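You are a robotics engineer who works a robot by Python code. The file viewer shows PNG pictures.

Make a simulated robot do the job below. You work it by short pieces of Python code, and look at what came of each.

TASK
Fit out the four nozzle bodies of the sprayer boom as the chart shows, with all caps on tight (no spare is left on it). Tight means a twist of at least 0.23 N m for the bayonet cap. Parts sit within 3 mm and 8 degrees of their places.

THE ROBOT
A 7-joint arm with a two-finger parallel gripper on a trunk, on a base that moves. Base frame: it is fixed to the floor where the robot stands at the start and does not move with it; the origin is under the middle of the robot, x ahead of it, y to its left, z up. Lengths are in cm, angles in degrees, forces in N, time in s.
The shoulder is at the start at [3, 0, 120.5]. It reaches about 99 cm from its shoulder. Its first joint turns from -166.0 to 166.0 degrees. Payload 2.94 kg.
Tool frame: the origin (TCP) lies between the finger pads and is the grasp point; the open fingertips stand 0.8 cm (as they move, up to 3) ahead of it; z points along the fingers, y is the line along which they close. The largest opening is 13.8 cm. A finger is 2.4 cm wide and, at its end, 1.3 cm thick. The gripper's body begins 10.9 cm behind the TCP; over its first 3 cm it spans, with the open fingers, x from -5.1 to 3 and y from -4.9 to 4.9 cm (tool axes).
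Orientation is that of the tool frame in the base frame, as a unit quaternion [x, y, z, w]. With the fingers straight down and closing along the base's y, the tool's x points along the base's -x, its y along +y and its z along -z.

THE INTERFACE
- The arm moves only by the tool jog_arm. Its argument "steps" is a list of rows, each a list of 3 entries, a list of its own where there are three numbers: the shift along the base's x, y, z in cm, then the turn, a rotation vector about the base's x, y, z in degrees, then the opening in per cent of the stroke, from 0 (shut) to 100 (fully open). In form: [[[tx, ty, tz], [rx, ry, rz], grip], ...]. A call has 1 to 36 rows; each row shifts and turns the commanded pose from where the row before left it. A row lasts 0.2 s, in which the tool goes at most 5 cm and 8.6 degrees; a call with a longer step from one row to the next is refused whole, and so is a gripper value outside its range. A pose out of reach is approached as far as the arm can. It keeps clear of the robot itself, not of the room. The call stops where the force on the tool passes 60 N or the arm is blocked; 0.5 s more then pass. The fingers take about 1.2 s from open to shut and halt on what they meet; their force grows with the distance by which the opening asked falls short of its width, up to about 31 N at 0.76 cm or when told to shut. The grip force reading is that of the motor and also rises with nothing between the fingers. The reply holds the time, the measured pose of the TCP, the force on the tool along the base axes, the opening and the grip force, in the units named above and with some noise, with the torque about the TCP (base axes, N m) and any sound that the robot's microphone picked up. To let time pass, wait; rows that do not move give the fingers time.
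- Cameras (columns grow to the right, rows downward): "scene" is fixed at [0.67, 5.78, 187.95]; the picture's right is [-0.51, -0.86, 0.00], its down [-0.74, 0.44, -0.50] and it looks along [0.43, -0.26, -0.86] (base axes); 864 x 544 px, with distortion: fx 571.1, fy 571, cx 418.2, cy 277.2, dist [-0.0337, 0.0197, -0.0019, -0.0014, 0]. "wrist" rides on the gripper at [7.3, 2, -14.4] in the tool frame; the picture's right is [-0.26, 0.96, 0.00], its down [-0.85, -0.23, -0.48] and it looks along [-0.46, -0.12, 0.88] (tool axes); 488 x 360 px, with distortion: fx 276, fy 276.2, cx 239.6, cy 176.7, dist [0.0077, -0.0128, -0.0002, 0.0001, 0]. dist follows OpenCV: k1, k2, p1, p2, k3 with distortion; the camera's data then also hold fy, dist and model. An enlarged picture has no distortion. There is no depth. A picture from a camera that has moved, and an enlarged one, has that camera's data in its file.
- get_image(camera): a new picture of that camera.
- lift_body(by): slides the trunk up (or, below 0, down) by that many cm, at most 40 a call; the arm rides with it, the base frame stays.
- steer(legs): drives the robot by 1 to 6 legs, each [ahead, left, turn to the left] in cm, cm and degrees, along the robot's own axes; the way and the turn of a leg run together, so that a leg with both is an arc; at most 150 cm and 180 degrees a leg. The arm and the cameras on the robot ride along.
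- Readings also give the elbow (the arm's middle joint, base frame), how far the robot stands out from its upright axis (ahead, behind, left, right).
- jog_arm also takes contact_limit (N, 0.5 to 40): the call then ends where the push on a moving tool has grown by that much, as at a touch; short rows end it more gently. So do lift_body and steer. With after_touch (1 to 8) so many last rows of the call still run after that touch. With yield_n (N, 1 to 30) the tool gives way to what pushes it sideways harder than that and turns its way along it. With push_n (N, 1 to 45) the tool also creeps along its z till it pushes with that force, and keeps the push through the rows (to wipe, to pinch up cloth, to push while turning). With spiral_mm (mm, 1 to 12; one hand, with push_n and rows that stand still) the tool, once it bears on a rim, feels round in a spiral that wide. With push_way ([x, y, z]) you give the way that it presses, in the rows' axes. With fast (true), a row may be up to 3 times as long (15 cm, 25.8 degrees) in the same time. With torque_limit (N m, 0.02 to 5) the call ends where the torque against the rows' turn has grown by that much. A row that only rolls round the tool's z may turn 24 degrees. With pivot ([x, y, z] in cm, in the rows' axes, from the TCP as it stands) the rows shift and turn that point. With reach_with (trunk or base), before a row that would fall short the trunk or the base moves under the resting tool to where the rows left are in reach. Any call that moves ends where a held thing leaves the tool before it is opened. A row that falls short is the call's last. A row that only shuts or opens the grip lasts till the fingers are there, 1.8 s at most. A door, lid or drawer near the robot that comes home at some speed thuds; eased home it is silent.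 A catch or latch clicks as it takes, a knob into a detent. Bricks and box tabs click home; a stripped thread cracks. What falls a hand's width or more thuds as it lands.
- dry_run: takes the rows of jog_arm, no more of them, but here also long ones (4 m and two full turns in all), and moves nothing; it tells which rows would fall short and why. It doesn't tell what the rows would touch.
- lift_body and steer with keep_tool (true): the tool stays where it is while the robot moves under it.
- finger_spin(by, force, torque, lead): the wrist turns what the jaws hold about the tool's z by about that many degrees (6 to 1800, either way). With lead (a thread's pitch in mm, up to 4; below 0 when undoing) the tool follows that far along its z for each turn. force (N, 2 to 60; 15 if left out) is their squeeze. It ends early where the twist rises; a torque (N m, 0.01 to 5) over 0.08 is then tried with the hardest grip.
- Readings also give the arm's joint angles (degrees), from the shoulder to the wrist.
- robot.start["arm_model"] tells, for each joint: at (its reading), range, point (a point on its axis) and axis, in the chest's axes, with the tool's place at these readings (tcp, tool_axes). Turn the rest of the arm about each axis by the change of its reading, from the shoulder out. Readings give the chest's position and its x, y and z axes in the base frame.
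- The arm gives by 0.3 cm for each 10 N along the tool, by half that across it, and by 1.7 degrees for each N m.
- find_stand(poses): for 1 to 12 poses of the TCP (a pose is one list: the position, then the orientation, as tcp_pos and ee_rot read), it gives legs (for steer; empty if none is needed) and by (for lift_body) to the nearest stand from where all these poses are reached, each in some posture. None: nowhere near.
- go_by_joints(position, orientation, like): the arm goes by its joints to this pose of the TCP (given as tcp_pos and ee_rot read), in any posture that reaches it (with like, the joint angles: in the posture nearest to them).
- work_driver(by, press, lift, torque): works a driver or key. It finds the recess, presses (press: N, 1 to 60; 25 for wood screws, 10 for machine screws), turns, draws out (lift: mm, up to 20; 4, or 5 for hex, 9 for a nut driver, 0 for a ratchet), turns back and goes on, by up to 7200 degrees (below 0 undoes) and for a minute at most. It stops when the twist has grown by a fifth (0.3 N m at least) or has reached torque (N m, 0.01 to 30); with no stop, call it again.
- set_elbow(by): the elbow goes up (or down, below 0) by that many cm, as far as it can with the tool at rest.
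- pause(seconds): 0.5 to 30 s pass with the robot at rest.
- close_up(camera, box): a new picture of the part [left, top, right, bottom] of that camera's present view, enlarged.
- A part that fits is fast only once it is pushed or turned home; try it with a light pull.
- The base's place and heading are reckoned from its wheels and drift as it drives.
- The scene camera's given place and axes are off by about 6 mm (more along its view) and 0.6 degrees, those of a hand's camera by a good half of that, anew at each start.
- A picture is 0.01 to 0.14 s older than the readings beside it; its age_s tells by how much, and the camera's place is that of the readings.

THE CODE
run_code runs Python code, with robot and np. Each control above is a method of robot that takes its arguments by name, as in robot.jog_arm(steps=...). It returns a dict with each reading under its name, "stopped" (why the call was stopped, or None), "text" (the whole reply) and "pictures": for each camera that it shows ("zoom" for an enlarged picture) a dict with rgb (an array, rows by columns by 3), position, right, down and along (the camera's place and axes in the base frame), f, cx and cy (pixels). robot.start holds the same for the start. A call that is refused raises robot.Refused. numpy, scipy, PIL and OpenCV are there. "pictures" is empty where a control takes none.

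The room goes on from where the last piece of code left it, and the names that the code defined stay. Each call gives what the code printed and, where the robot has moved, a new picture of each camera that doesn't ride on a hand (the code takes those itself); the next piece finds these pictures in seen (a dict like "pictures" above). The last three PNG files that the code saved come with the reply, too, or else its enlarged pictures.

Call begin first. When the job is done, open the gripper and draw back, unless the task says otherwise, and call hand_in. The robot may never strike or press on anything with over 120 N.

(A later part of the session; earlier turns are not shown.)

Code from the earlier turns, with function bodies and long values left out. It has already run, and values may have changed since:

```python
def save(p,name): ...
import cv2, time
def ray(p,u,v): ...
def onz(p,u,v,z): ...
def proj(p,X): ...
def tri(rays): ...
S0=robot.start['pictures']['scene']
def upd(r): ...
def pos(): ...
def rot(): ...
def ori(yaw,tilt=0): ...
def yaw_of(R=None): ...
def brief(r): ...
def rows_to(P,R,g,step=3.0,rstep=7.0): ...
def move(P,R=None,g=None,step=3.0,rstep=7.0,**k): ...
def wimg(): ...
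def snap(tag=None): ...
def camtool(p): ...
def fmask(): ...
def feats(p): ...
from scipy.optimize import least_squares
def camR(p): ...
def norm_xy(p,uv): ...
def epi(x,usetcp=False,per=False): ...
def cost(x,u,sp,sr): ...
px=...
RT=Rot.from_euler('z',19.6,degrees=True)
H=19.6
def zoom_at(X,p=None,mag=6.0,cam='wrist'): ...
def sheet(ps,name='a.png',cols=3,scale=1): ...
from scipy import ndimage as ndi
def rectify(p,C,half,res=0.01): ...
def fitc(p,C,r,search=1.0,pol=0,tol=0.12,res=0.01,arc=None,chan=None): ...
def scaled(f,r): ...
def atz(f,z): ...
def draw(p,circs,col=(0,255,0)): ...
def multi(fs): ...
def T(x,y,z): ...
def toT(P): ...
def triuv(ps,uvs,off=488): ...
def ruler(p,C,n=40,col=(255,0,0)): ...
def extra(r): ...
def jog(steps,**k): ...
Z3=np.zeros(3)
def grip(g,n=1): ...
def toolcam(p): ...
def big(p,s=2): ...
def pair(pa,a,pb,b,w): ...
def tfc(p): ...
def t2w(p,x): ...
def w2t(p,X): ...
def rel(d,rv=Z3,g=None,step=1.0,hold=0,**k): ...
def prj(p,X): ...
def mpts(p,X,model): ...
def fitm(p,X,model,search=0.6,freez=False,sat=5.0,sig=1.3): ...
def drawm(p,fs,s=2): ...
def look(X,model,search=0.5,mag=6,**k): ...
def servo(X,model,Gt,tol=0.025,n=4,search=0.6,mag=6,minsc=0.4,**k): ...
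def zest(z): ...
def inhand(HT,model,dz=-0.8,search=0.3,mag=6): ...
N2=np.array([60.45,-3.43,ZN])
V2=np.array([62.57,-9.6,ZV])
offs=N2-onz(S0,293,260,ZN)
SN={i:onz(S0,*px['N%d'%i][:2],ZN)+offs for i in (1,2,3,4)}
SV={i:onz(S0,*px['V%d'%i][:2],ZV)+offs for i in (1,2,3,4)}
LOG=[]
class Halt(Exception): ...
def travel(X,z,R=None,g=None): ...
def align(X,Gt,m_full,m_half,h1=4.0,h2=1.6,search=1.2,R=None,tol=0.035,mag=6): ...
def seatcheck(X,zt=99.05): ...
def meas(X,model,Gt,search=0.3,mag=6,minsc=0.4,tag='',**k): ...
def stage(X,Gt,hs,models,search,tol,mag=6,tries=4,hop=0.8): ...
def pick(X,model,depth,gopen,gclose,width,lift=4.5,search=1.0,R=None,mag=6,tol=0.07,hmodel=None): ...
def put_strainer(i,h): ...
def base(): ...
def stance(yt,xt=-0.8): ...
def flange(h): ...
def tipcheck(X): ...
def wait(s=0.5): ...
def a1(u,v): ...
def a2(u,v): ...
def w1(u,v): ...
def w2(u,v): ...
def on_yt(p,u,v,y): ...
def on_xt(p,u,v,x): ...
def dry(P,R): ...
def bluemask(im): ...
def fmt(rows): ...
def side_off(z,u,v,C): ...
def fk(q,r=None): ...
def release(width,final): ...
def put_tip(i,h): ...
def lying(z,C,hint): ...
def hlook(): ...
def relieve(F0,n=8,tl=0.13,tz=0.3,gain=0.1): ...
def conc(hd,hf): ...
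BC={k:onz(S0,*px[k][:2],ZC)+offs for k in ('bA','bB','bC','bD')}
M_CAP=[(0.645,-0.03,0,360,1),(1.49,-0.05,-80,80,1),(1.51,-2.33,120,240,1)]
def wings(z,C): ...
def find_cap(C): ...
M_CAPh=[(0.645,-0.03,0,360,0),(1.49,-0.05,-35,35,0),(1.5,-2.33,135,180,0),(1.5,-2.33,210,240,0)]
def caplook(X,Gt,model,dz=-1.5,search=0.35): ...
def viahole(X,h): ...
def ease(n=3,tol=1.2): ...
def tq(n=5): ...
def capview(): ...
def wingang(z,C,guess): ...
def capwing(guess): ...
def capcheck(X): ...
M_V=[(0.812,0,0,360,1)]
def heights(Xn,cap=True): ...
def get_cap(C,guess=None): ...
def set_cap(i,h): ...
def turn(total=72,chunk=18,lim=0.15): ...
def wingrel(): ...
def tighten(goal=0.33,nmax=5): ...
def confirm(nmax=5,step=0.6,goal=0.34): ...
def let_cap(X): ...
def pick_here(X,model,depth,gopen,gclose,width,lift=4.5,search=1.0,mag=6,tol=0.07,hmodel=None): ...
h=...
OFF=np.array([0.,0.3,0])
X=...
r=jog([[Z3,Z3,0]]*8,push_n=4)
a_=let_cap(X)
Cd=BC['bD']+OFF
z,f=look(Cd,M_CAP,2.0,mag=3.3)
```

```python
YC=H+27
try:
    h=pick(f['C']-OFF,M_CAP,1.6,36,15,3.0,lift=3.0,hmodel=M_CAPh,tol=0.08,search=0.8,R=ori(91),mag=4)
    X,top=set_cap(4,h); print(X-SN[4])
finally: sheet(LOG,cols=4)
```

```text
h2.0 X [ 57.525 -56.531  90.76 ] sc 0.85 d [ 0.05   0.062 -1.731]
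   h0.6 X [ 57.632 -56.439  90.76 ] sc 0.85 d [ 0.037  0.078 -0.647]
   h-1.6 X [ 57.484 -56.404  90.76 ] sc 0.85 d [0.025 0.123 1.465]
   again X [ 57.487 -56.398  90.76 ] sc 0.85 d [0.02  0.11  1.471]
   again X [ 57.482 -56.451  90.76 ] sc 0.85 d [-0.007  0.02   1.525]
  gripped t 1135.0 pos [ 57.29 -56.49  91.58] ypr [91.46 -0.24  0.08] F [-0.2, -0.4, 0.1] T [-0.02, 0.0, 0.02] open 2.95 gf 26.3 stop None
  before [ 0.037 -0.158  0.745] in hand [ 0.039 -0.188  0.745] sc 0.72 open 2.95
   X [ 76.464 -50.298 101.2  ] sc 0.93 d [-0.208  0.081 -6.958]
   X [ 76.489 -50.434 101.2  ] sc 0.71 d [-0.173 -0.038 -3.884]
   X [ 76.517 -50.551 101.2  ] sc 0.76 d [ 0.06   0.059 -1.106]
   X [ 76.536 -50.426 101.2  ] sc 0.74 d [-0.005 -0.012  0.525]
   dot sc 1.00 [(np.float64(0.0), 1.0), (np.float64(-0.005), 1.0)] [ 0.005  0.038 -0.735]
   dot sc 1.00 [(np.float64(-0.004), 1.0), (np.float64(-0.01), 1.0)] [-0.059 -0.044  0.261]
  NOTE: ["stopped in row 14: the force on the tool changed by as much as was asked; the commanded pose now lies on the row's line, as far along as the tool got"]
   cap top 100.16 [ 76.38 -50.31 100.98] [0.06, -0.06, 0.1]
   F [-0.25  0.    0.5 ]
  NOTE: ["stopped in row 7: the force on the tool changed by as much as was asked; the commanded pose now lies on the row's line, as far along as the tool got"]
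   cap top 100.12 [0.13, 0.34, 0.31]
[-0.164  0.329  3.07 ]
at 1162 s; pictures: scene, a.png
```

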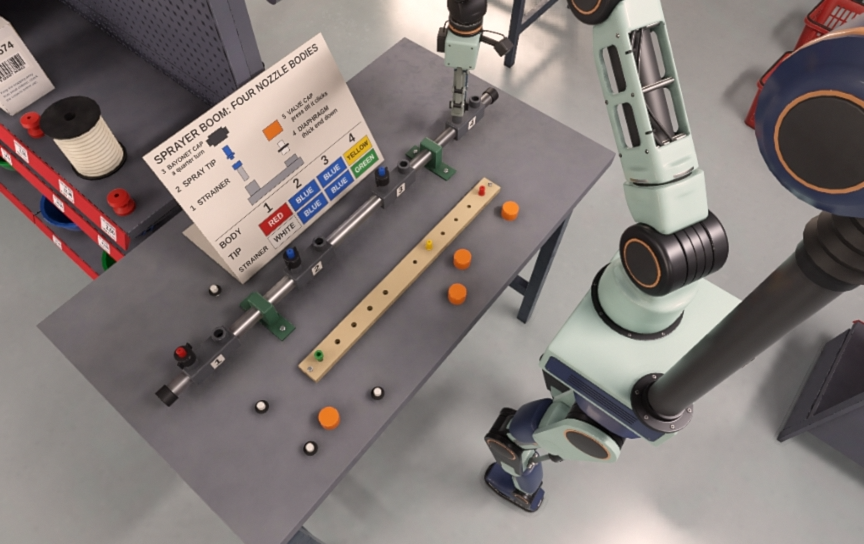

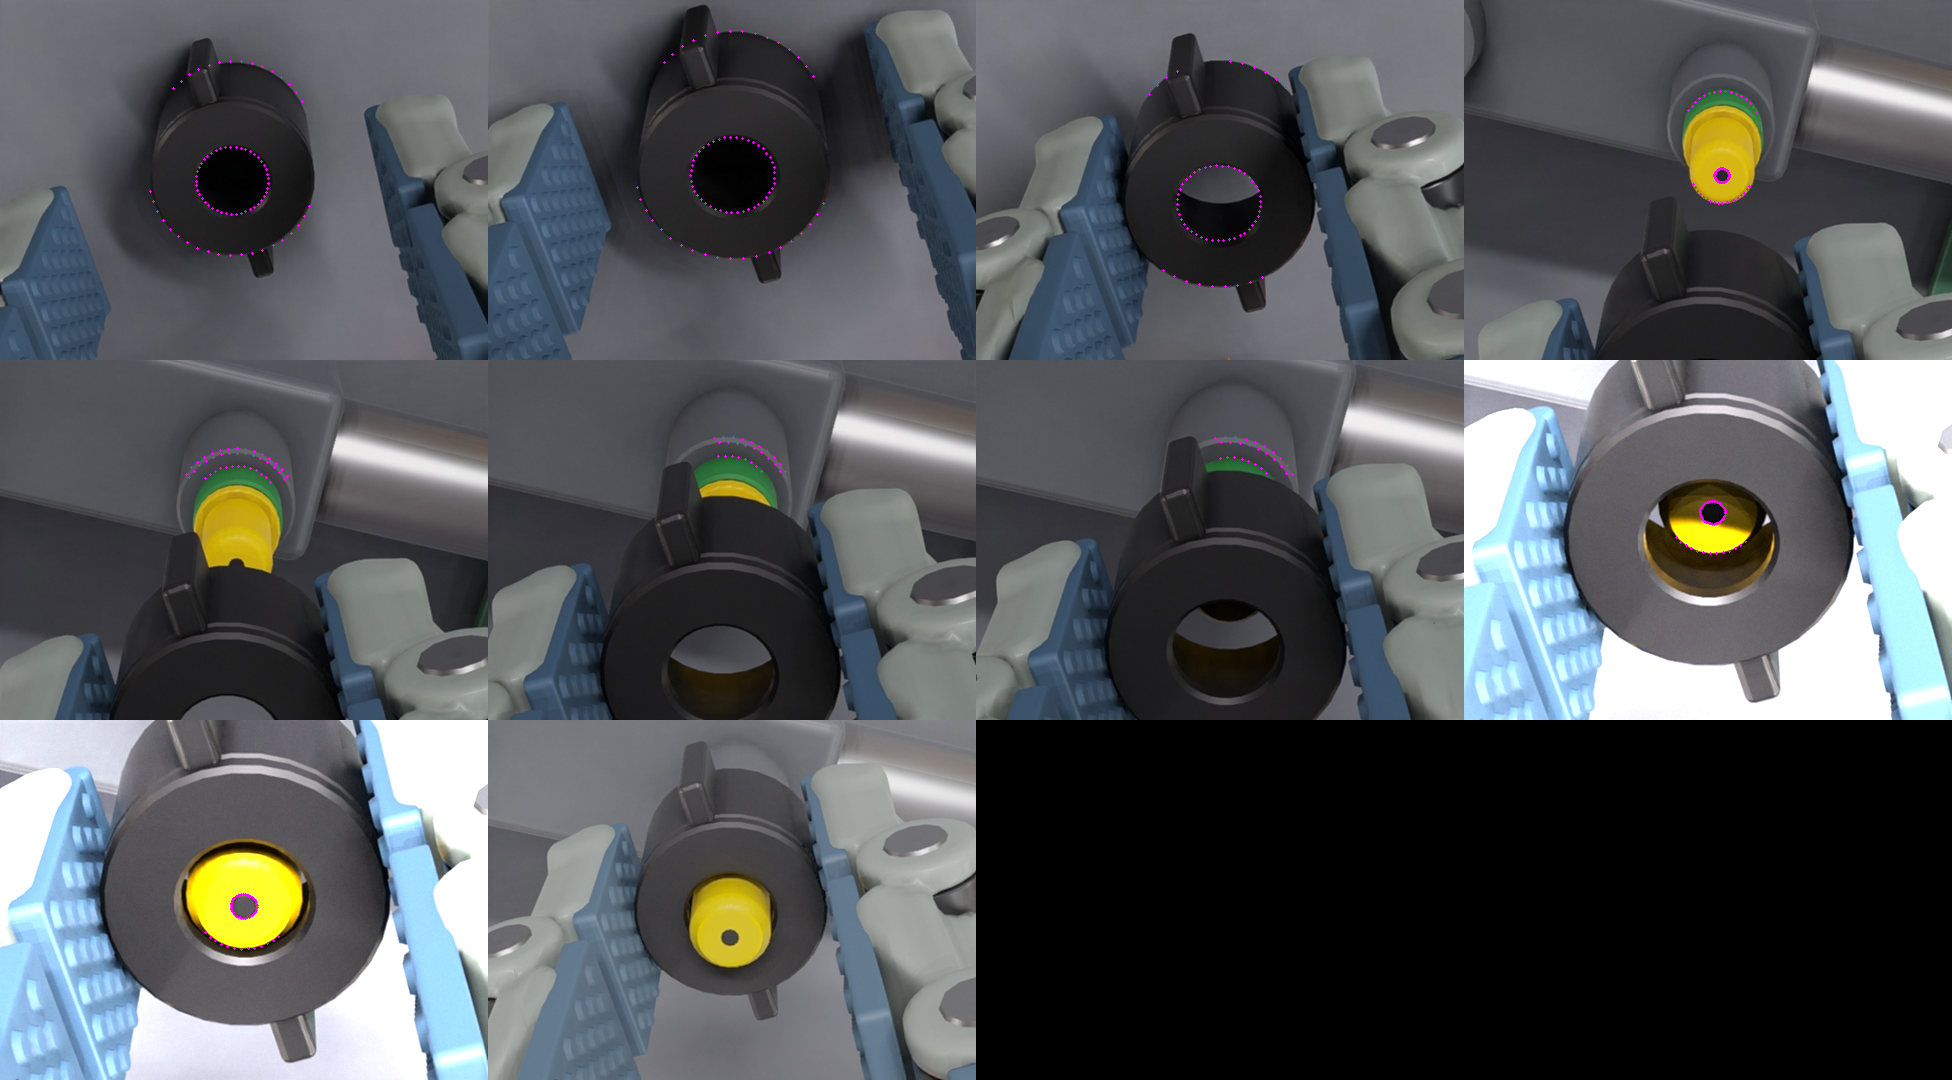

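```python
import inspect
print(pos(), yaw_of(), h, X, OFF)
```

```text
[ 76.32 -50.38 100.88] [46.412  0.015 -0.256] [ 0.039 -0.188  0.745] [ 76.536 -50.426 101.2  ] [0.  0.3 0. ]
at 1162 s; pictures: none, as the robot has not moved
```

```python
LOG.clear(); grip(0); print(wingrel()); turn(108); sheet(LOG,2,1)
```

```text
47.7
    [ 76.49 -50.26 100.39] yaw 28.5 T [0.0, 0.0, 0.05] Tz 0.010 [2.9  1.31 4.11] 2.95
    [ 76.49 -50.26 100.34] yaw 10.2 T [-0.09, -0.15, 0.01] Tz 0.005 [2.955 0.685 3.6  ] 2.95
    [ 76.5  -50.3  100.28] yaw -7.9 T [0.07, -0.17, 0.03] Tz 0.005 [3.025 1.235 3.73 ] 2.95
    [ 76.49 -50.3  100.24] yaw -25.7 T [-0.02, 0.01, 0.08] Tz -0.010 [2.675 1.53  4.1  ] 2.95
  NOTE: ['stopped in row 11: the torque grew by the amount asked; the commanded pose is now the measured one']
    [ 76.58 -50.17 100.24] yaw -41.3 T [-0.02, 0.0, -0.07] Tz -0.095 [0.505 0.28  0.26 ] 2.95
Traceback (most recent call last):
  File "code109", line 1, in <module>
    LOG.clear(); grip(0); print(wingrel()); turn(108); sheet(LOG,2,1)
                                                       ~~~~~^^^^^^^^^
  File "code15", line 16, in sheet
    Image.fromarray(im).save(name)
    ~~~~~~~~~~~~~~~~~~~~~~~~^^^^^^
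ValueError: unknown file extension:
at 1183 s; pictures: scene, 1859_zoom.png, 1876_zoom.png
```

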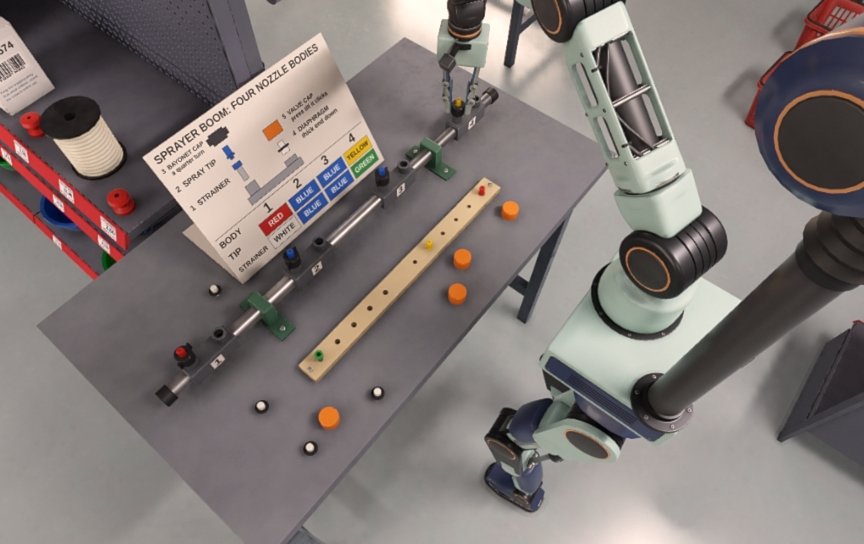

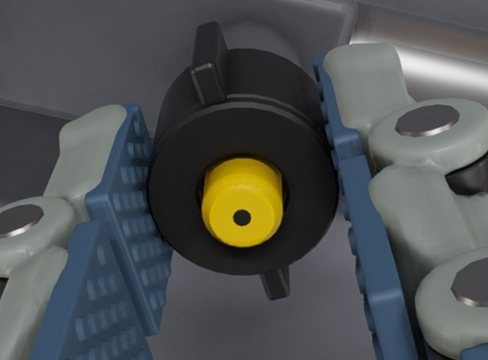

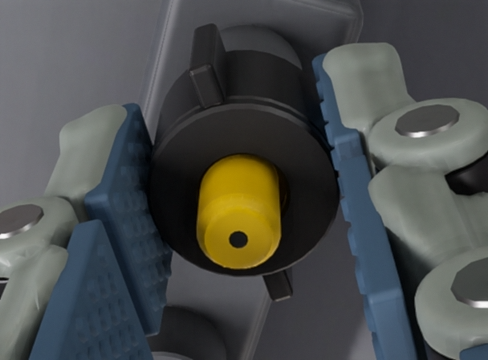

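```python
LOG.clear(); tighten(); sheet(LOG[-4:],cols=2)
```

```text
   wing -39.3 yaw -41.3
   base -0.08 end Tz 0.19 then 0.19 wing -45.3 yaw -47.3 [ 0.17  0.58 -0.22] 
   base 0.08 end Tz 0.27 then 0.17 wing -51.1 yaw -54.1 [ 0.11 -0.24 -0.17] 
   base 0.15 end Tz 0.29 then 0.20 wing -55.0 yaw -60.0 [ 0.4  -0.47 -0.13] 
   base 0.15 end Tz 0.36 then 0.33 wing -55.2 yaw -66.5 [-0.11 -0.04 -0.35] 
  NOTE: ['stopped in row 3: the torque grew by the amount asked; the commanded pose is now the measured one']
   base 0.29 end Tz 0.05 then -0.20 wing -55.3 yaw -67.3 [0.35 0.6  0.11] STOP
at 1209 s; pictures: scene, a.png
```

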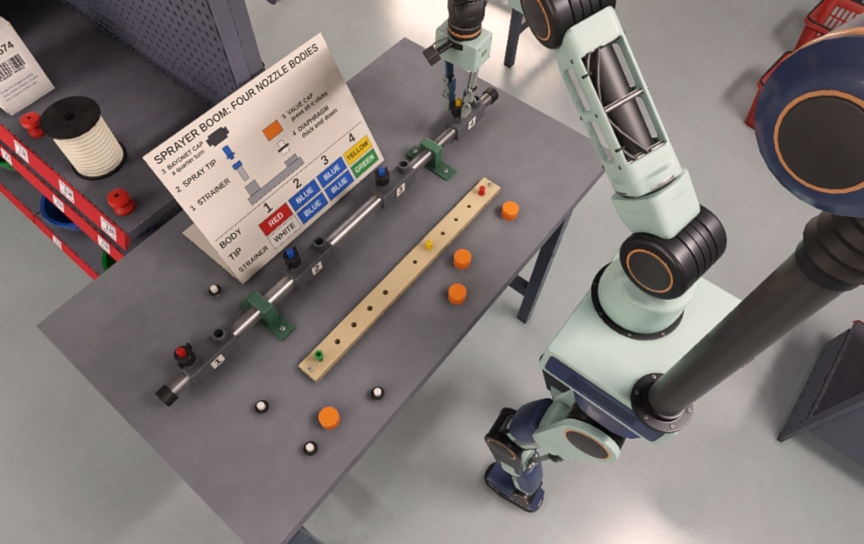

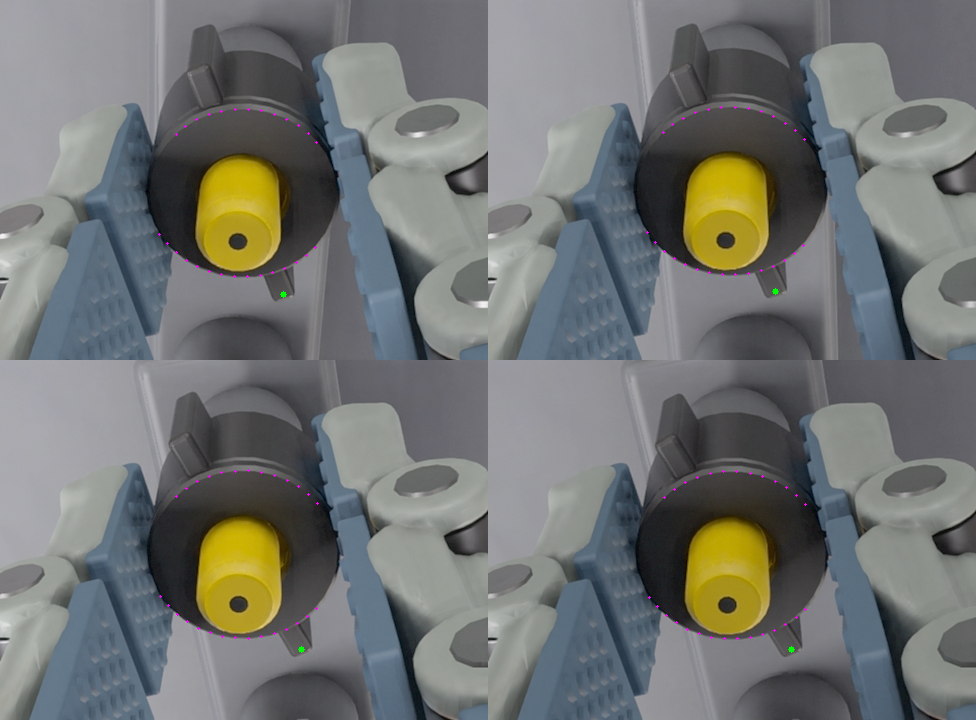

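```python
LOG.clear(); print(tq(2)); m=confirm(nmax=6); print(m); sheet(LOG[-2:],cols=2)
```

```text
(np.float64(-0.25), array([ 0.27 ,  0.27 , -0.025]))
   confirm [0.03, 0.39] then 0.46 wing -55.2 -> -55.5 yaw -68.0
0.39
at 1211 s; pictures: scene, a.png
```

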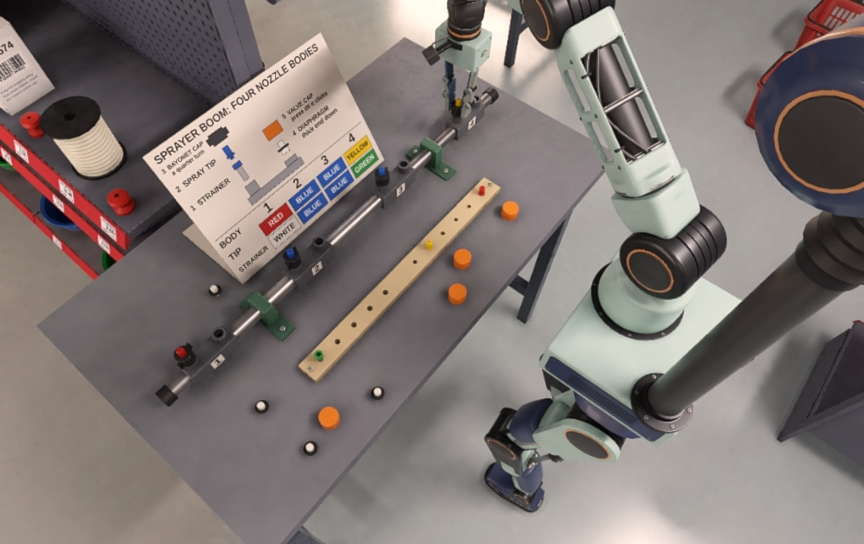

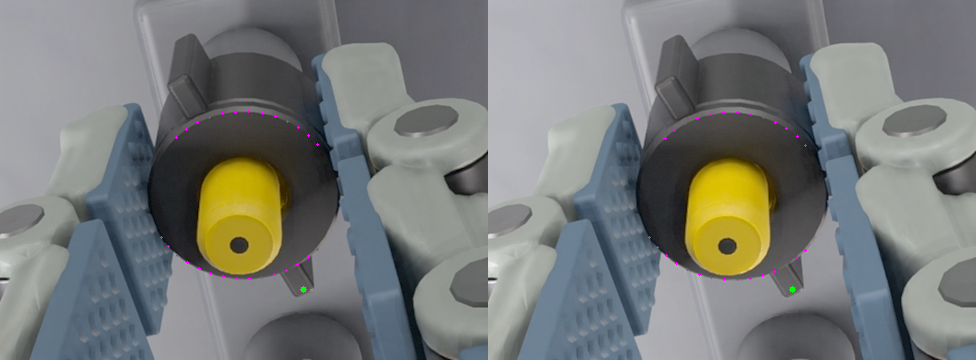

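```python
a_=let_cap(X); sheet([a_],cols=1,scale=1.5); print(pos(),base())
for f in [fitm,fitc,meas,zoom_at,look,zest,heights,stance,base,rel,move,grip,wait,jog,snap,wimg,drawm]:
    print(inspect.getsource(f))
print(px); print(offs); print(SN,SV,N2,V2,M_V)
```

```text
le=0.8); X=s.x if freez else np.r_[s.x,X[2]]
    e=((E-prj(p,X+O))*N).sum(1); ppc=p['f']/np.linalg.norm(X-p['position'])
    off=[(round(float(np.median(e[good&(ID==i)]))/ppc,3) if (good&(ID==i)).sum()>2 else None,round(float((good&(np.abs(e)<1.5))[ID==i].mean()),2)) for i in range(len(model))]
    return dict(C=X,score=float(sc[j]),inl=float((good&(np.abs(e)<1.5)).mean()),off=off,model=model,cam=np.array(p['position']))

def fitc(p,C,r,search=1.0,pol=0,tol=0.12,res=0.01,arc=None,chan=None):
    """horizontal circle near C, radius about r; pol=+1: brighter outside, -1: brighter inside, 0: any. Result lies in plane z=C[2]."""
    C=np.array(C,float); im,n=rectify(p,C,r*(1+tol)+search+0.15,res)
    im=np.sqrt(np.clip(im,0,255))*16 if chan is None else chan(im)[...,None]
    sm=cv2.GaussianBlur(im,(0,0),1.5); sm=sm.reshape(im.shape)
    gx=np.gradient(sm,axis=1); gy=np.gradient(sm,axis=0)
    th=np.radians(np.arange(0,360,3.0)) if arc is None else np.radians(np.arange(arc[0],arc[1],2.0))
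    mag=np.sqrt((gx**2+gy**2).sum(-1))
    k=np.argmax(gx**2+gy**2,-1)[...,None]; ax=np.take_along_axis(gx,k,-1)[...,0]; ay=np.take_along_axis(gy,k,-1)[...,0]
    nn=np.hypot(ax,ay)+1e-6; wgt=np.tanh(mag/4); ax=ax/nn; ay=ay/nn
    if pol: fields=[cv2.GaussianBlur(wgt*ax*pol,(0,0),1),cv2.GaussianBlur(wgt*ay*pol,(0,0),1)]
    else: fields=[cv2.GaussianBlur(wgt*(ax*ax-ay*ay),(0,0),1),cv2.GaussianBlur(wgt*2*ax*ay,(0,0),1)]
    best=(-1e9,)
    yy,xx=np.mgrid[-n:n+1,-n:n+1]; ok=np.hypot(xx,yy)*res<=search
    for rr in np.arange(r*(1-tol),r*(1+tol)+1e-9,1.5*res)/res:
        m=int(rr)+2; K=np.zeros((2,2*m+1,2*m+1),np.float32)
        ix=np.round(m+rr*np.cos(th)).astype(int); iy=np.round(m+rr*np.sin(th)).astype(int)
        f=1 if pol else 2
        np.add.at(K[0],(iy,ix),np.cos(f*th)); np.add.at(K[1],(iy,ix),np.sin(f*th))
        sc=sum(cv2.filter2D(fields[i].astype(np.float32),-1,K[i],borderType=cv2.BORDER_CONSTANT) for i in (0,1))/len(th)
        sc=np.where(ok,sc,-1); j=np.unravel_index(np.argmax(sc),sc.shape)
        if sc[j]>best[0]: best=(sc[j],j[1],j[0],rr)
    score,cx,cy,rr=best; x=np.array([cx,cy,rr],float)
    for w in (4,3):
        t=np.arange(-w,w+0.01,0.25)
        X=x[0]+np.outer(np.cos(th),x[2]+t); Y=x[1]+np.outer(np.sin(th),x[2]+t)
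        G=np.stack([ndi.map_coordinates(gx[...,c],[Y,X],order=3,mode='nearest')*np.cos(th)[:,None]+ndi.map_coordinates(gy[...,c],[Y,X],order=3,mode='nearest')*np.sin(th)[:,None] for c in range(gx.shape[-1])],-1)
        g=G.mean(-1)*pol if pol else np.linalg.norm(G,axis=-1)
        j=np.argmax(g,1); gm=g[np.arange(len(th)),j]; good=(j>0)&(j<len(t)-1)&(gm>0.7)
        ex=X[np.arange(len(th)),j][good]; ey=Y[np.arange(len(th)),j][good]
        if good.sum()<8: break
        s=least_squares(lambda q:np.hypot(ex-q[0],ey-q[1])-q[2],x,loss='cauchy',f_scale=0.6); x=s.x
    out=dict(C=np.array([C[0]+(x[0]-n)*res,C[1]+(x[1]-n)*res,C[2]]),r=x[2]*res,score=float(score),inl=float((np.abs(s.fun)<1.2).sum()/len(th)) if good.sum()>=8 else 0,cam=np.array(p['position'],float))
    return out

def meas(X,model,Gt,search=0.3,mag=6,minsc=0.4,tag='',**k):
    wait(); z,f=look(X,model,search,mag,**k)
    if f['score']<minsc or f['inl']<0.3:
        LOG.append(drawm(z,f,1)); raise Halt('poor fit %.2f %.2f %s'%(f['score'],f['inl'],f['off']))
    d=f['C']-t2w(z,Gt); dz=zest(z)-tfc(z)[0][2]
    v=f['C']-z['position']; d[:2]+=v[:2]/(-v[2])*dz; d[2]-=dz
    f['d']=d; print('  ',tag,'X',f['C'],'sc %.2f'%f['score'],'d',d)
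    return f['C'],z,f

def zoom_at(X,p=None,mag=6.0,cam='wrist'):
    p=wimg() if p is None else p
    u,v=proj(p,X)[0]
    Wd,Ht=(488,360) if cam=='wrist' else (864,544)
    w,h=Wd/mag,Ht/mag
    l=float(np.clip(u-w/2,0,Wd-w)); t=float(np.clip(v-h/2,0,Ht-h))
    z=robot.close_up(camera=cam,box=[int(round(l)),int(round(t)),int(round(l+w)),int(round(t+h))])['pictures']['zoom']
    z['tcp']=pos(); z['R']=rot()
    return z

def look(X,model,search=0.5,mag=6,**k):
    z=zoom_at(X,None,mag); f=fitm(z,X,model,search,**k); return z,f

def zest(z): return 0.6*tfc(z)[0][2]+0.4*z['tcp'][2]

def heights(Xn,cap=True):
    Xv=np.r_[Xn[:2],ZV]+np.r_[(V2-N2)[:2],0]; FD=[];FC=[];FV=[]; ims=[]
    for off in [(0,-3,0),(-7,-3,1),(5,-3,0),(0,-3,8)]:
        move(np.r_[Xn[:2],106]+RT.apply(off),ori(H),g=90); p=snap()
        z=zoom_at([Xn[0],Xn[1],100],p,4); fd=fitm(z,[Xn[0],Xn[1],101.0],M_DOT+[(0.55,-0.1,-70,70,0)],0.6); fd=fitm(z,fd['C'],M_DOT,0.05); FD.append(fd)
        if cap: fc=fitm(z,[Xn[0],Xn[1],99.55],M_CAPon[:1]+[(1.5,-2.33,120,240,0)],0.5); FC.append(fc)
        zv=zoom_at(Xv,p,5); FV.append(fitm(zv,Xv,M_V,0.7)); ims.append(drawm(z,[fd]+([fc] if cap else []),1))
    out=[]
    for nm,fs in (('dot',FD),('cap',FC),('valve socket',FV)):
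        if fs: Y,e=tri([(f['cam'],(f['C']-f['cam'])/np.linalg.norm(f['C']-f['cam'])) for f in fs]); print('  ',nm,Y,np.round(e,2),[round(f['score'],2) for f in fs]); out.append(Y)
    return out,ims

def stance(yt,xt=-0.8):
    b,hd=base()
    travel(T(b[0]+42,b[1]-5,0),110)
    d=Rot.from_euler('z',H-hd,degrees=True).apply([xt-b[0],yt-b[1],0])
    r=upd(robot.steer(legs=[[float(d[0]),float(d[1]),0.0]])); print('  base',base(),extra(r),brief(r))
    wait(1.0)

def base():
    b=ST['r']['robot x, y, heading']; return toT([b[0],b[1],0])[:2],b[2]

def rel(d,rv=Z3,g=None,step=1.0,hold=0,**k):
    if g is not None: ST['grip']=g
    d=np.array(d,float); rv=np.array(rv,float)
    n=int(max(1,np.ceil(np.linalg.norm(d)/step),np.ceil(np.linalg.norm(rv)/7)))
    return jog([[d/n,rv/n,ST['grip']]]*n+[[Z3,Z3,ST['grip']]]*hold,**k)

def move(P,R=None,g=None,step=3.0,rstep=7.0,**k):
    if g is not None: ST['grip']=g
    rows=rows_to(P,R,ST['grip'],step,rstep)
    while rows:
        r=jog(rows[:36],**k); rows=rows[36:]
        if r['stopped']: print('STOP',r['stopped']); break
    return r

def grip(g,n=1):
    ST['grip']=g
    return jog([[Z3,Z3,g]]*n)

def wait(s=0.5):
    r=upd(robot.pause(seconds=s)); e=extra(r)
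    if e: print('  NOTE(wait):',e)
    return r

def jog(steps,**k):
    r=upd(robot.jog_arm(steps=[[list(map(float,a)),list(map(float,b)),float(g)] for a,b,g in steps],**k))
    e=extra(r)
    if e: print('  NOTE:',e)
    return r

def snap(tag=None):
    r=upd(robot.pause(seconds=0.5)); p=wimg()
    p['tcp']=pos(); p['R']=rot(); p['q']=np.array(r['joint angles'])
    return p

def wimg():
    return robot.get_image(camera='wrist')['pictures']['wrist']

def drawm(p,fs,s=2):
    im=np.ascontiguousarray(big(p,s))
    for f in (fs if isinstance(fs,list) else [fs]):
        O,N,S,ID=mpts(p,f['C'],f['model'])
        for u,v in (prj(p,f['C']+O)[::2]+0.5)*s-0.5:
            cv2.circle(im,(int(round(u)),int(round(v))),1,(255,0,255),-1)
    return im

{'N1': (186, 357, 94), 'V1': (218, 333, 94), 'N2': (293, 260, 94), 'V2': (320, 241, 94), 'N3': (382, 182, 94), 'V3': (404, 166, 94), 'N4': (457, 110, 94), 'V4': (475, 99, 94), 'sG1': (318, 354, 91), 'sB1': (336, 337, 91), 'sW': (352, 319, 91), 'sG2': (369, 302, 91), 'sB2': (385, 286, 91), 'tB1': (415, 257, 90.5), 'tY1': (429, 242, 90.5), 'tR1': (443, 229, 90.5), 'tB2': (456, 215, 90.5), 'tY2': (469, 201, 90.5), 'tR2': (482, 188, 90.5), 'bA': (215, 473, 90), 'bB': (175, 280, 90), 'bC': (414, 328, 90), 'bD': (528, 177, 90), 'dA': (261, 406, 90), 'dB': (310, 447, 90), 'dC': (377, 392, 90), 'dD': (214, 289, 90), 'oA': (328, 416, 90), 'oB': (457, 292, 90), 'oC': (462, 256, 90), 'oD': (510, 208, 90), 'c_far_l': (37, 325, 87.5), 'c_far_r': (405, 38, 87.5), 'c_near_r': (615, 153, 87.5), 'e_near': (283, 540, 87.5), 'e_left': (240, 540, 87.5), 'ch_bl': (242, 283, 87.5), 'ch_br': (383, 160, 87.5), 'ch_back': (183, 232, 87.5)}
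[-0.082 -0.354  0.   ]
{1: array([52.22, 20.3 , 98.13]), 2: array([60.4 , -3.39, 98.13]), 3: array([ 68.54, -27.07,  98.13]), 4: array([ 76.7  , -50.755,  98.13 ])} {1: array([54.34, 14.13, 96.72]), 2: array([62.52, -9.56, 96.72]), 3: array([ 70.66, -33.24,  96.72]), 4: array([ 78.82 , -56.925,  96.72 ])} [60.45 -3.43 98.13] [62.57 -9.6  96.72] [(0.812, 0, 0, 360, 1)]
at 1223 s; pictures: scene, a.png
```

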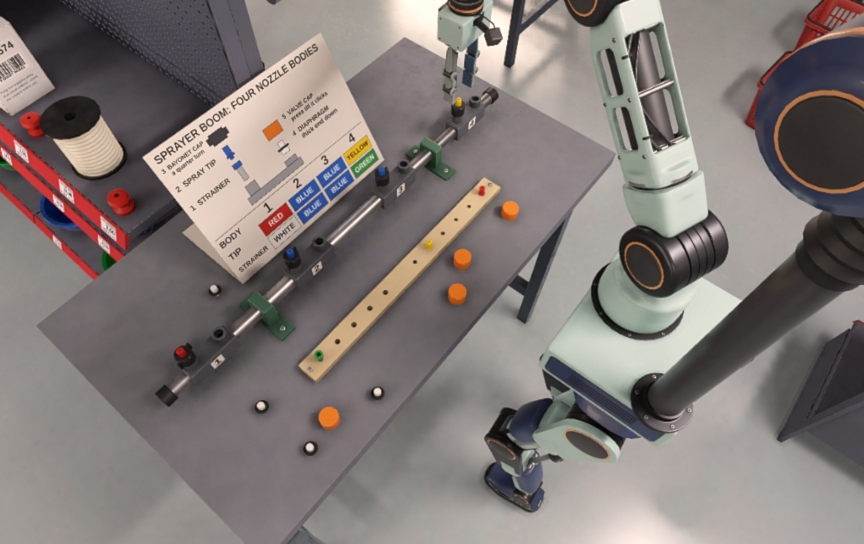

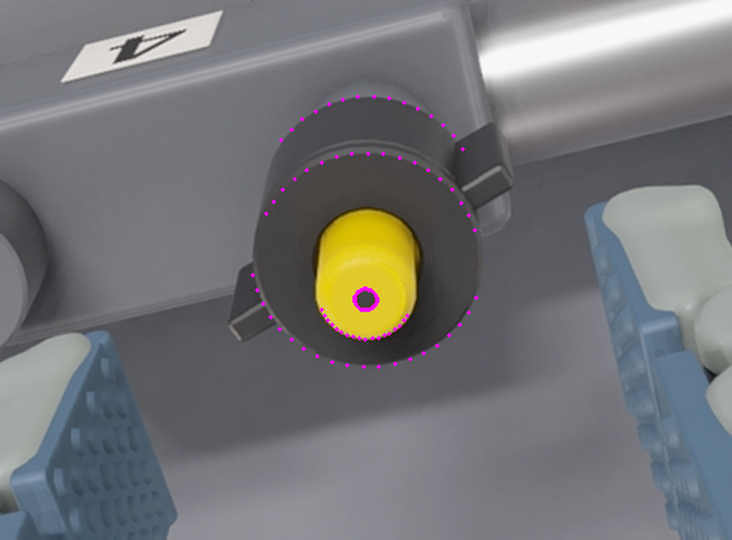

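```python
a_=capcheck(X)
sc=robot.get_image(camera='scene')['pictures']['scene']
zs=[robot.close_up(camera='scene',box=b)['pictures']['zoom'] for b in ([195,100,339,191],[240,380,384,471])]
sheet(zs,cols=2)
```

```text
tip stands out of the cap by 1.30 sideways 0.00 sc 1.00 0.70
at 1224 s; pictures: scene, a.png
```

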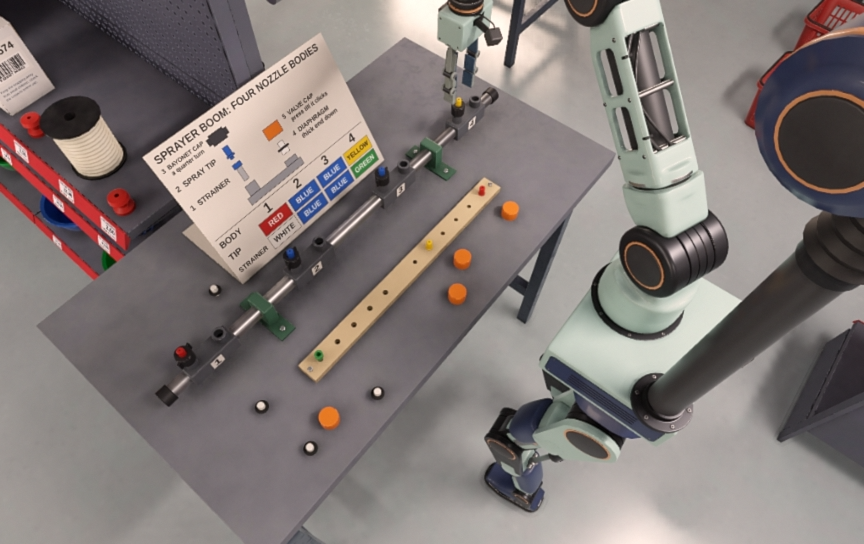

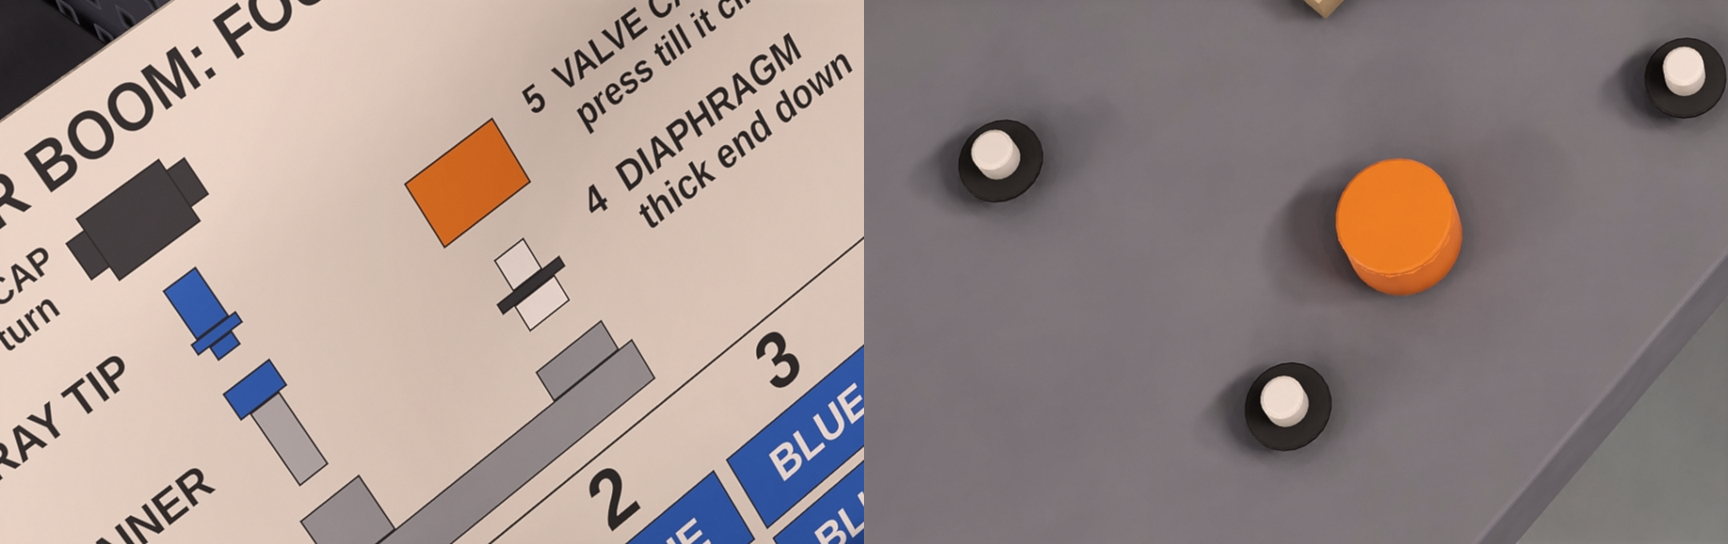

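```python
print(base(), OFF)
D={k:onz(S0,*px[k][:2],90.5)+offs for k in ('dA','dB','dC','dD','oA','oB','oC','oD')}
for k in D: print(k,D[k],toT(D[k]))
Xd=D['dC']+OFF
travel(Xd,99,g=60)
VW=[]
for off in [(0,0,0),(-7,0,0),(6,0,0),(0,6,0),(0,-6,0),(-1,0,-3.5)]:
    r=move(np.r_[Xd[:2],99]+RT.apply(off),ori(H)); p=snap(); VW.append(zoom_at(Xd,p,6))
print(brief(r)); sheet(VW,cols=3)
```

```text
(array([ -0.149, -49.487]), 19.5) [0.  0.3 0. ]
dA [40.919 13.312 90.5  ] [43.014 -1.186 90.5  ]
dB [30.083  9.026 90.5  ] [31.368 -1.588 90.5  ]
dC [32.746 -5.365 90.5  ] [ 29.049 -16.039  90.5  ]
dD [67.387 11.914 90.5  ] [ 67.479 -11.381  90.5  ]
oA [33.314  4.022 90.5  ] [32.733 -7.387 90.5  ]
oB [ 42.432 -28.473  90.5  ] [ 30.422 -41.057  90.5  ]
oC [ 48.868 -33.839  90.5  ] [ 34.686 -48.271  90.5  ]
oD [ 53.719 -49.209  90.5  ] [ 34.099 -64.377  90.5  ]
t 1240.2 pos [31.71 -5.11 95.65] ypr [19.58 -0.02 -0.11] F [0.1, 0.4, 0.2] T [0.02, -0.04, 0.01] open 8.23 gf 0.0 stop None
at 1241 s; pictures: scene, a.png
```

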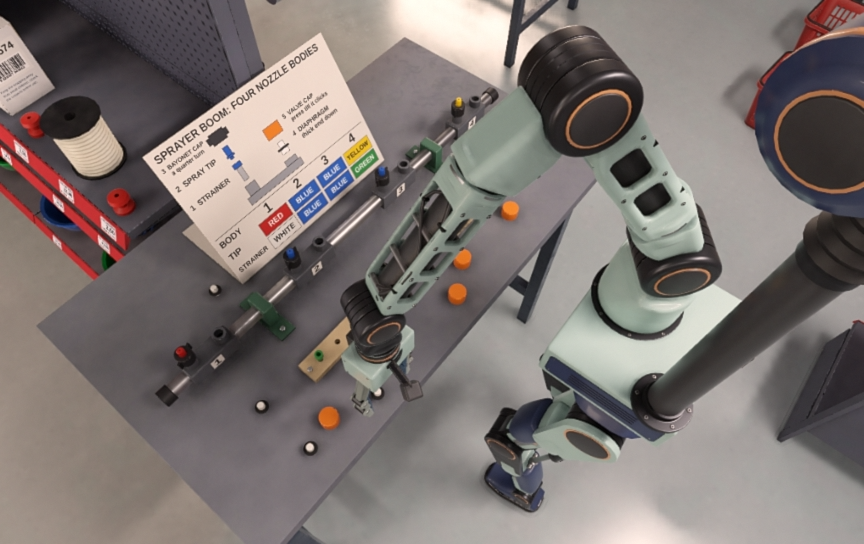

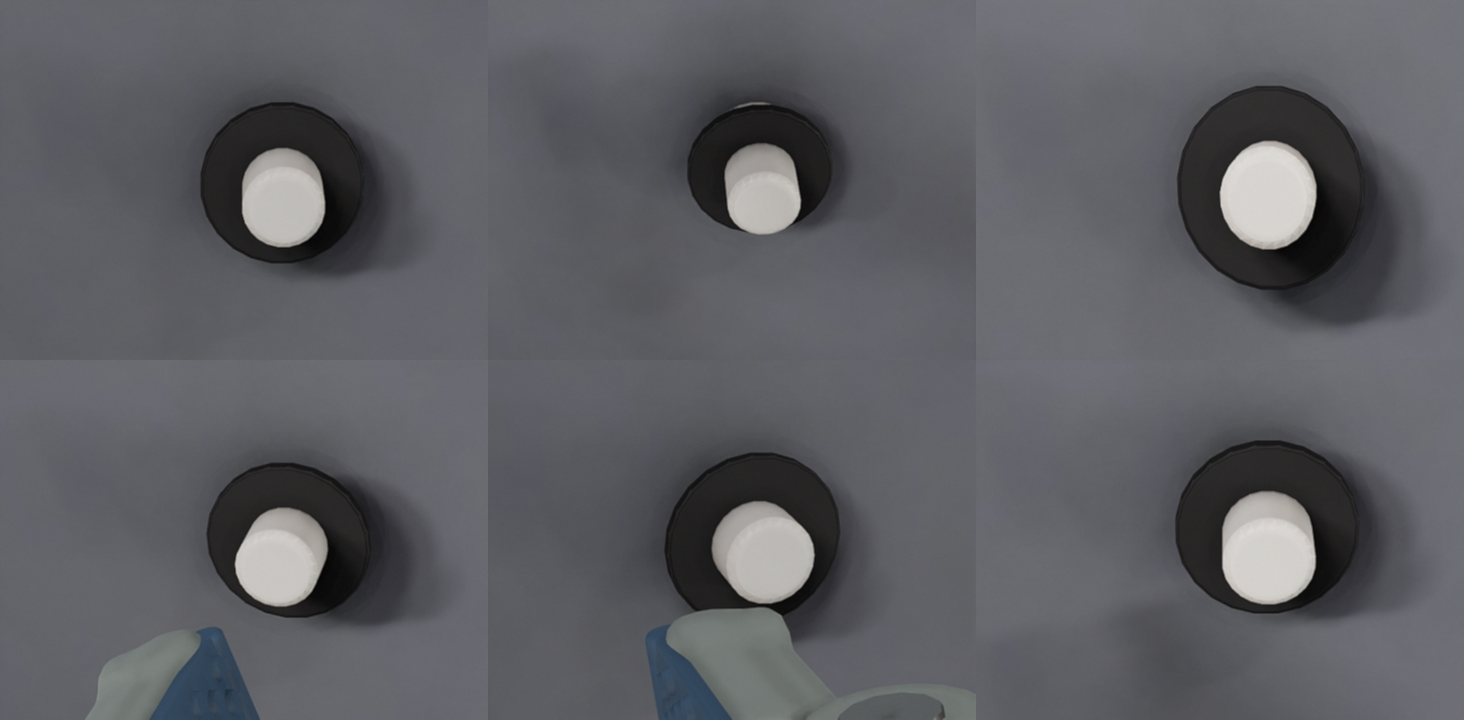

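```python
def outline(z,kind,near):
    g=z['rgb'].astype(np.float32).mean(-1); g=cv2.GaussianBlur(g,(0,0),0.8)
    if kind=='white': m=g>115
    else: m=(g<55)
    lab,n=ndi.label(m); u,v=prj(z,near)
    best=max(range(1,n+1),key=lambda i:(lab==i).sum()/(1+np.hypot(*(np.array(ndi.center_of_mass(lab==i))-[v,u]))/40)**2)
    m=ndi.binary_fill_holes(lab==best); c=max(cv2.findContours(m.astype(np.uint8),cv2.RETR_EXTERNAL,cv2.CHAIN_APPROX_NONE)[0],key=len)[:,0].astype(float)
    return c
def hull_res(z,pts,rings,C):
    th=np.radians(np.arange(0,360,6.)); P=np.vstack([np.c_[C[0]+r*np.cos(th),C[1]+r*np.sin(th),np.full(len(th),zz)] for r,zz in rings])
    hl=cv2.convexHull(prj(z,P).astype(np.float32))
    return np.array([cv2.pointPolygonTest(hl,(float(a),float(b)),True) for a,b in pts])-0.5
KO=[outline(z,'white',Xd)[::4] for z in VW]
def rs(q): return np.concatenate([hull_res(z,c,[(q[2]-0.08,q[3]),(q[2],q[3]-0.08),(q[2],q[4])],q[:2]) for z,c in zip(VW,KO)])
s=least_squares(rs,[Xd[0],Xd[1]+0.2,0.58,90.6,89.6],loss='cauchy',f_scale=2,diff_step=1e-4); print(s.x,np.std(s.fun)); qk=s.x
# per view centres, given the shape
cs=[]
for z,c in zip(VW,KO):
    t=least_squares(lambda q:hull_res(z,c,[(qk[2]-0.08,qk[3]),(qk[2],qk[3]-0.08),(qk[2],qk[4])],q),qk[:2],loss='cauchy',diff_step=1e-4); cs.append(t.x); print(t.x,np.std(t.fun))
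def rs2(q): return np.concatenate([hull_res(z,c,[(q[0]-0.08,qk[3]),(q[0],qk[3]-0.08),(q[0],q[1])],q[2+2*i:4+2*i]) for i,(z,c) in enumerate(zip(VW,KO))])
s2=least_squares(rs2,np.r_[qk[2],qk[4],np.ravel(cs)],loss='cauchy',diff_step=1e-4); print(s2.x[:2],np.std(s2.fun))
for i,z in enumerate(VW):
    f=fitc(z,np.r_[s2.x[2+2*i:4+2*i],s2.x[1]],1.18,0.3,pol=1,arc=(-90,90)); print(f['C'],f['r'],f['score'],s2.x[2+2*i:4+2*i])
```

```text
[32.981 -4.502  0.594 90.806 89.795] 3.833615211551001
[33.02  -4.487] 0.3434845704667918
[32.996 -4.538] 0.44461171057744575
[32.923 -4.433] 0.2831601218742533
[33.086 -4.569] 0.3583464730039036
[32.95  -4.551] 0.316937806775035
[32.938 -4.436] 0.3805395397505645
[ 0.597 89.828] 0.4050103780956161
[32.99  -4.492 89.828] 1.215992117045137 0.9753879904747009 [33.015 -4.488]
[32.919 -4.56  89.828] 1.2187014258921571 0.5897914171218872 [32.986 -4.54 ]
[32.912 -4.426 89.828] 1.2208657783924932 0.9477131366729736 [32.922 -4.433]
[33.033 -4.544 89.828] 1.2286645611115696 0.9604337215423584 [33.08  -4.565]
[32.9   -4.595 89.828] 1.2289047049651136 0.709351122379303 [32.947 -4.556]
[32.896 -4.444 89.828] 1.2140247363477685 0.9843186140060425 [32.931 -4.437]
at 1241 s; pictures: none, as the robot has not moved
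```

```python
XD={'dC':np.array([32.96,-4.47,90.8])}
for k in ('dA','dB','dD'): XD[k]=np.r_[D[k][:2]+(XD['dC']-D['dC'])[:2],90.8]
ims=[]; SV_=[]
move(np.r_[pos()[:2],100],ori(H))
for k in ('dC','dB','dA'):
    yaw=H+55; u=np.array([np.cos(np.radians(yaw)),np.sin(np.radians(yaw)),0])
    P=np.r_[XD[k][:2],97.5]-u*19
    if k=='dA': P=np.r_[XD[k][:2],97.5]-u*19
    print(k,toT(P)); r=move(np.r_[P[:2],100],ori(yaw)); r=move(P,ori(yaw)); p=snap(); z=zoom_at(XD[k]-[0,0,1.2],p,6); SV_.append(z); ims.append(z['rgb']); r=move(np.r_[P[:2],100],ori(yaw))
sheet(ims,cols=3,scale=1.3)
```

```text
dC [ 18.653 -30.831  97.5  ]
  NOTE: ['out of reach, approached as far as the arm can: row 8 (row 8: joint 4 at its end (1 is at the shoulder); short by 1.3 cm and 3.0 degrees)']
  NOTE: ['out of reach, approached as far as the arm can: row 1 (row 1: joint 4 at its end (1 is at the shoulder); short by 2.7 cm and 3.0 degrees)']
  NOTE: ['out of reach, approached as far as the arm can: row 1 (row 1: joint 4 at its end (1 is at the shoulder); short by 1.3 cm and 3.0 degrees)']
dB [ 20.972 -16.381  97.5  ]
dA [ 32.617 -15.978  97.5  ]
at 1251 s; pictures: scene, a.png
```

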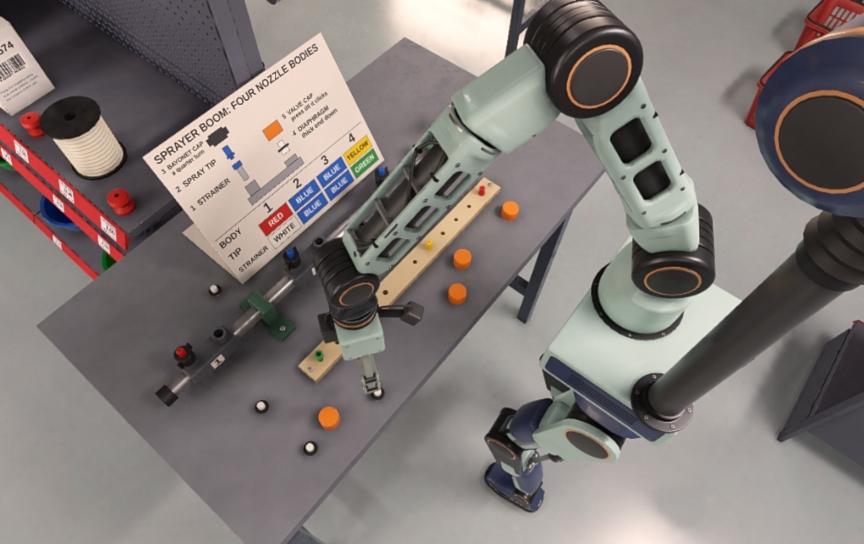

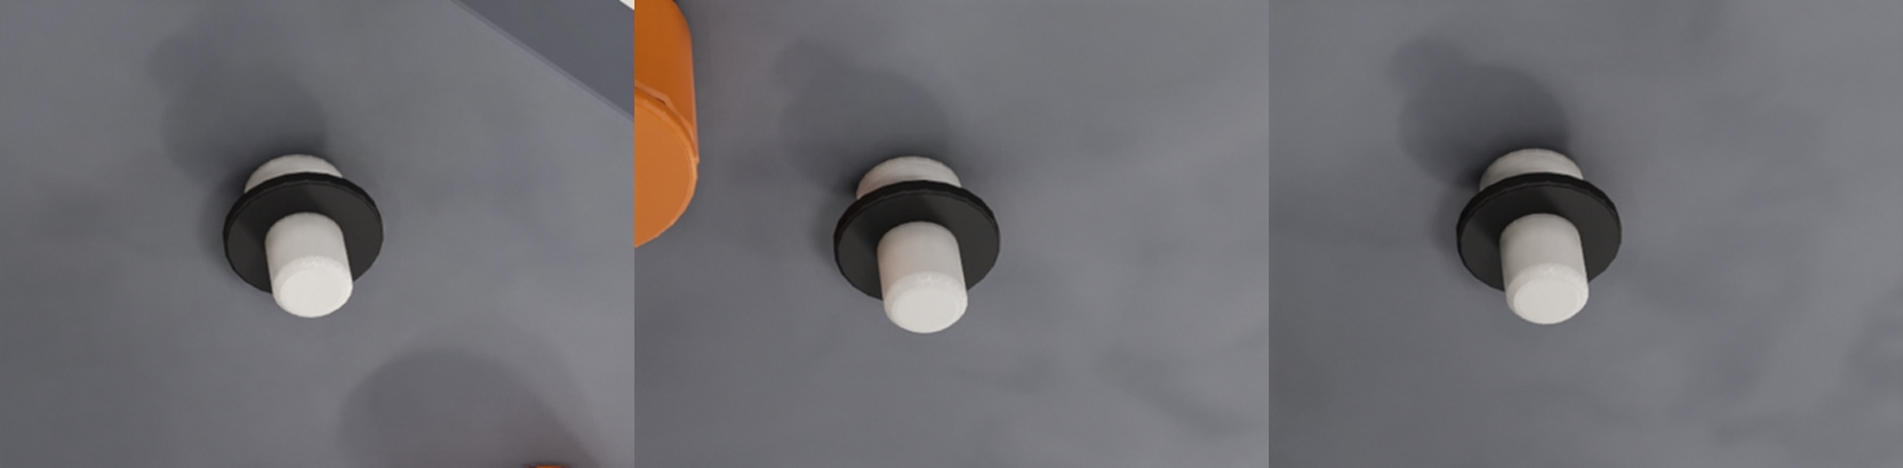

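```python
ims=[]
for k,z in zip(('dC','dB','dA'),SV_):
    c=outline(z,'white',XD[k])[::3]
    t=least_squares(lambda q:hull_res(z,c,[(0.597-0.08,90.8),(0.597,90.72),(0.597,q[2])],q[:2]),np.r_[XD[k][:2],89.8],loss='cauchy',diff_step=1e-4); print(k,t.x,np.std(t.fun))
    C=np.r_[t.x[:2],90.8]; XD[k]=C
    f=fitm(z,C,[(0.52,0,-80,80,-1),(0.6,-1.0,120,240,-1),(1.2,-1.0,-80,80,1),(1.2,-1.3,130,230,1),(0.78,-2.3,140,220,-1)],0.03); print(f['off'])
    im=big(z,4); u,v=prj(z,C-[0,0,1.2])*4; im=np.ascontiguousarray(im)
    for (r,dz),col in zip([(0.52,0),(0.6,-1.0),(1.2,-1.0),(1.2,-1.3),(0.78,-2.0),(0.78,-2.3),(0.65,-2.44)],[(255,0,0),(255,0,0),(0,255,0),(0,255,255),(255,0,255),(255,255,0),(0,0,255)]):
        th=np.radians(np.arange(0,360,8.))
        for a,b in (prj(z,C+np.c_[r*np.cos(th),r*np.sin(th),0*th+dz])+.5)*4-.5: cv2.circle(im,(int(a),int(b)),1,col,-1)
    ims.append(im[int(v)-320:int(v)+320,int(u)-320:int(u)+320])
sheet(ims,cols=3)
```

```text
dC [34.245 -1.829 46.471] 80.08137540717176
[]
dB [ 31.261  13.088 138.954] 80.34355247996218
[]
dA [ 38.035   6.486 120.983] 81.19661044287481
[]
Traceback (most recent call last):
  File "code117", line 12, in <module>
    sheet(ims,cols=3)
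    ~~~~~^^^^^^^^^^^^
  File "code15", line 14, in sheet
    im=np.vstack([np.hstack(ims[i:i+cols]) for i in range(0,len(ims),cols)])
                  ~~~~~~~~~^^^^^^^^^^^^^^^
ValueError: all the input array dimensions except for the concatenation axis must match exactly, but along dimension 0, the array at index 0 has size 637 and the array at index 1 has size 602
at 1251 s; pictures: none, as the robot has not moved
```

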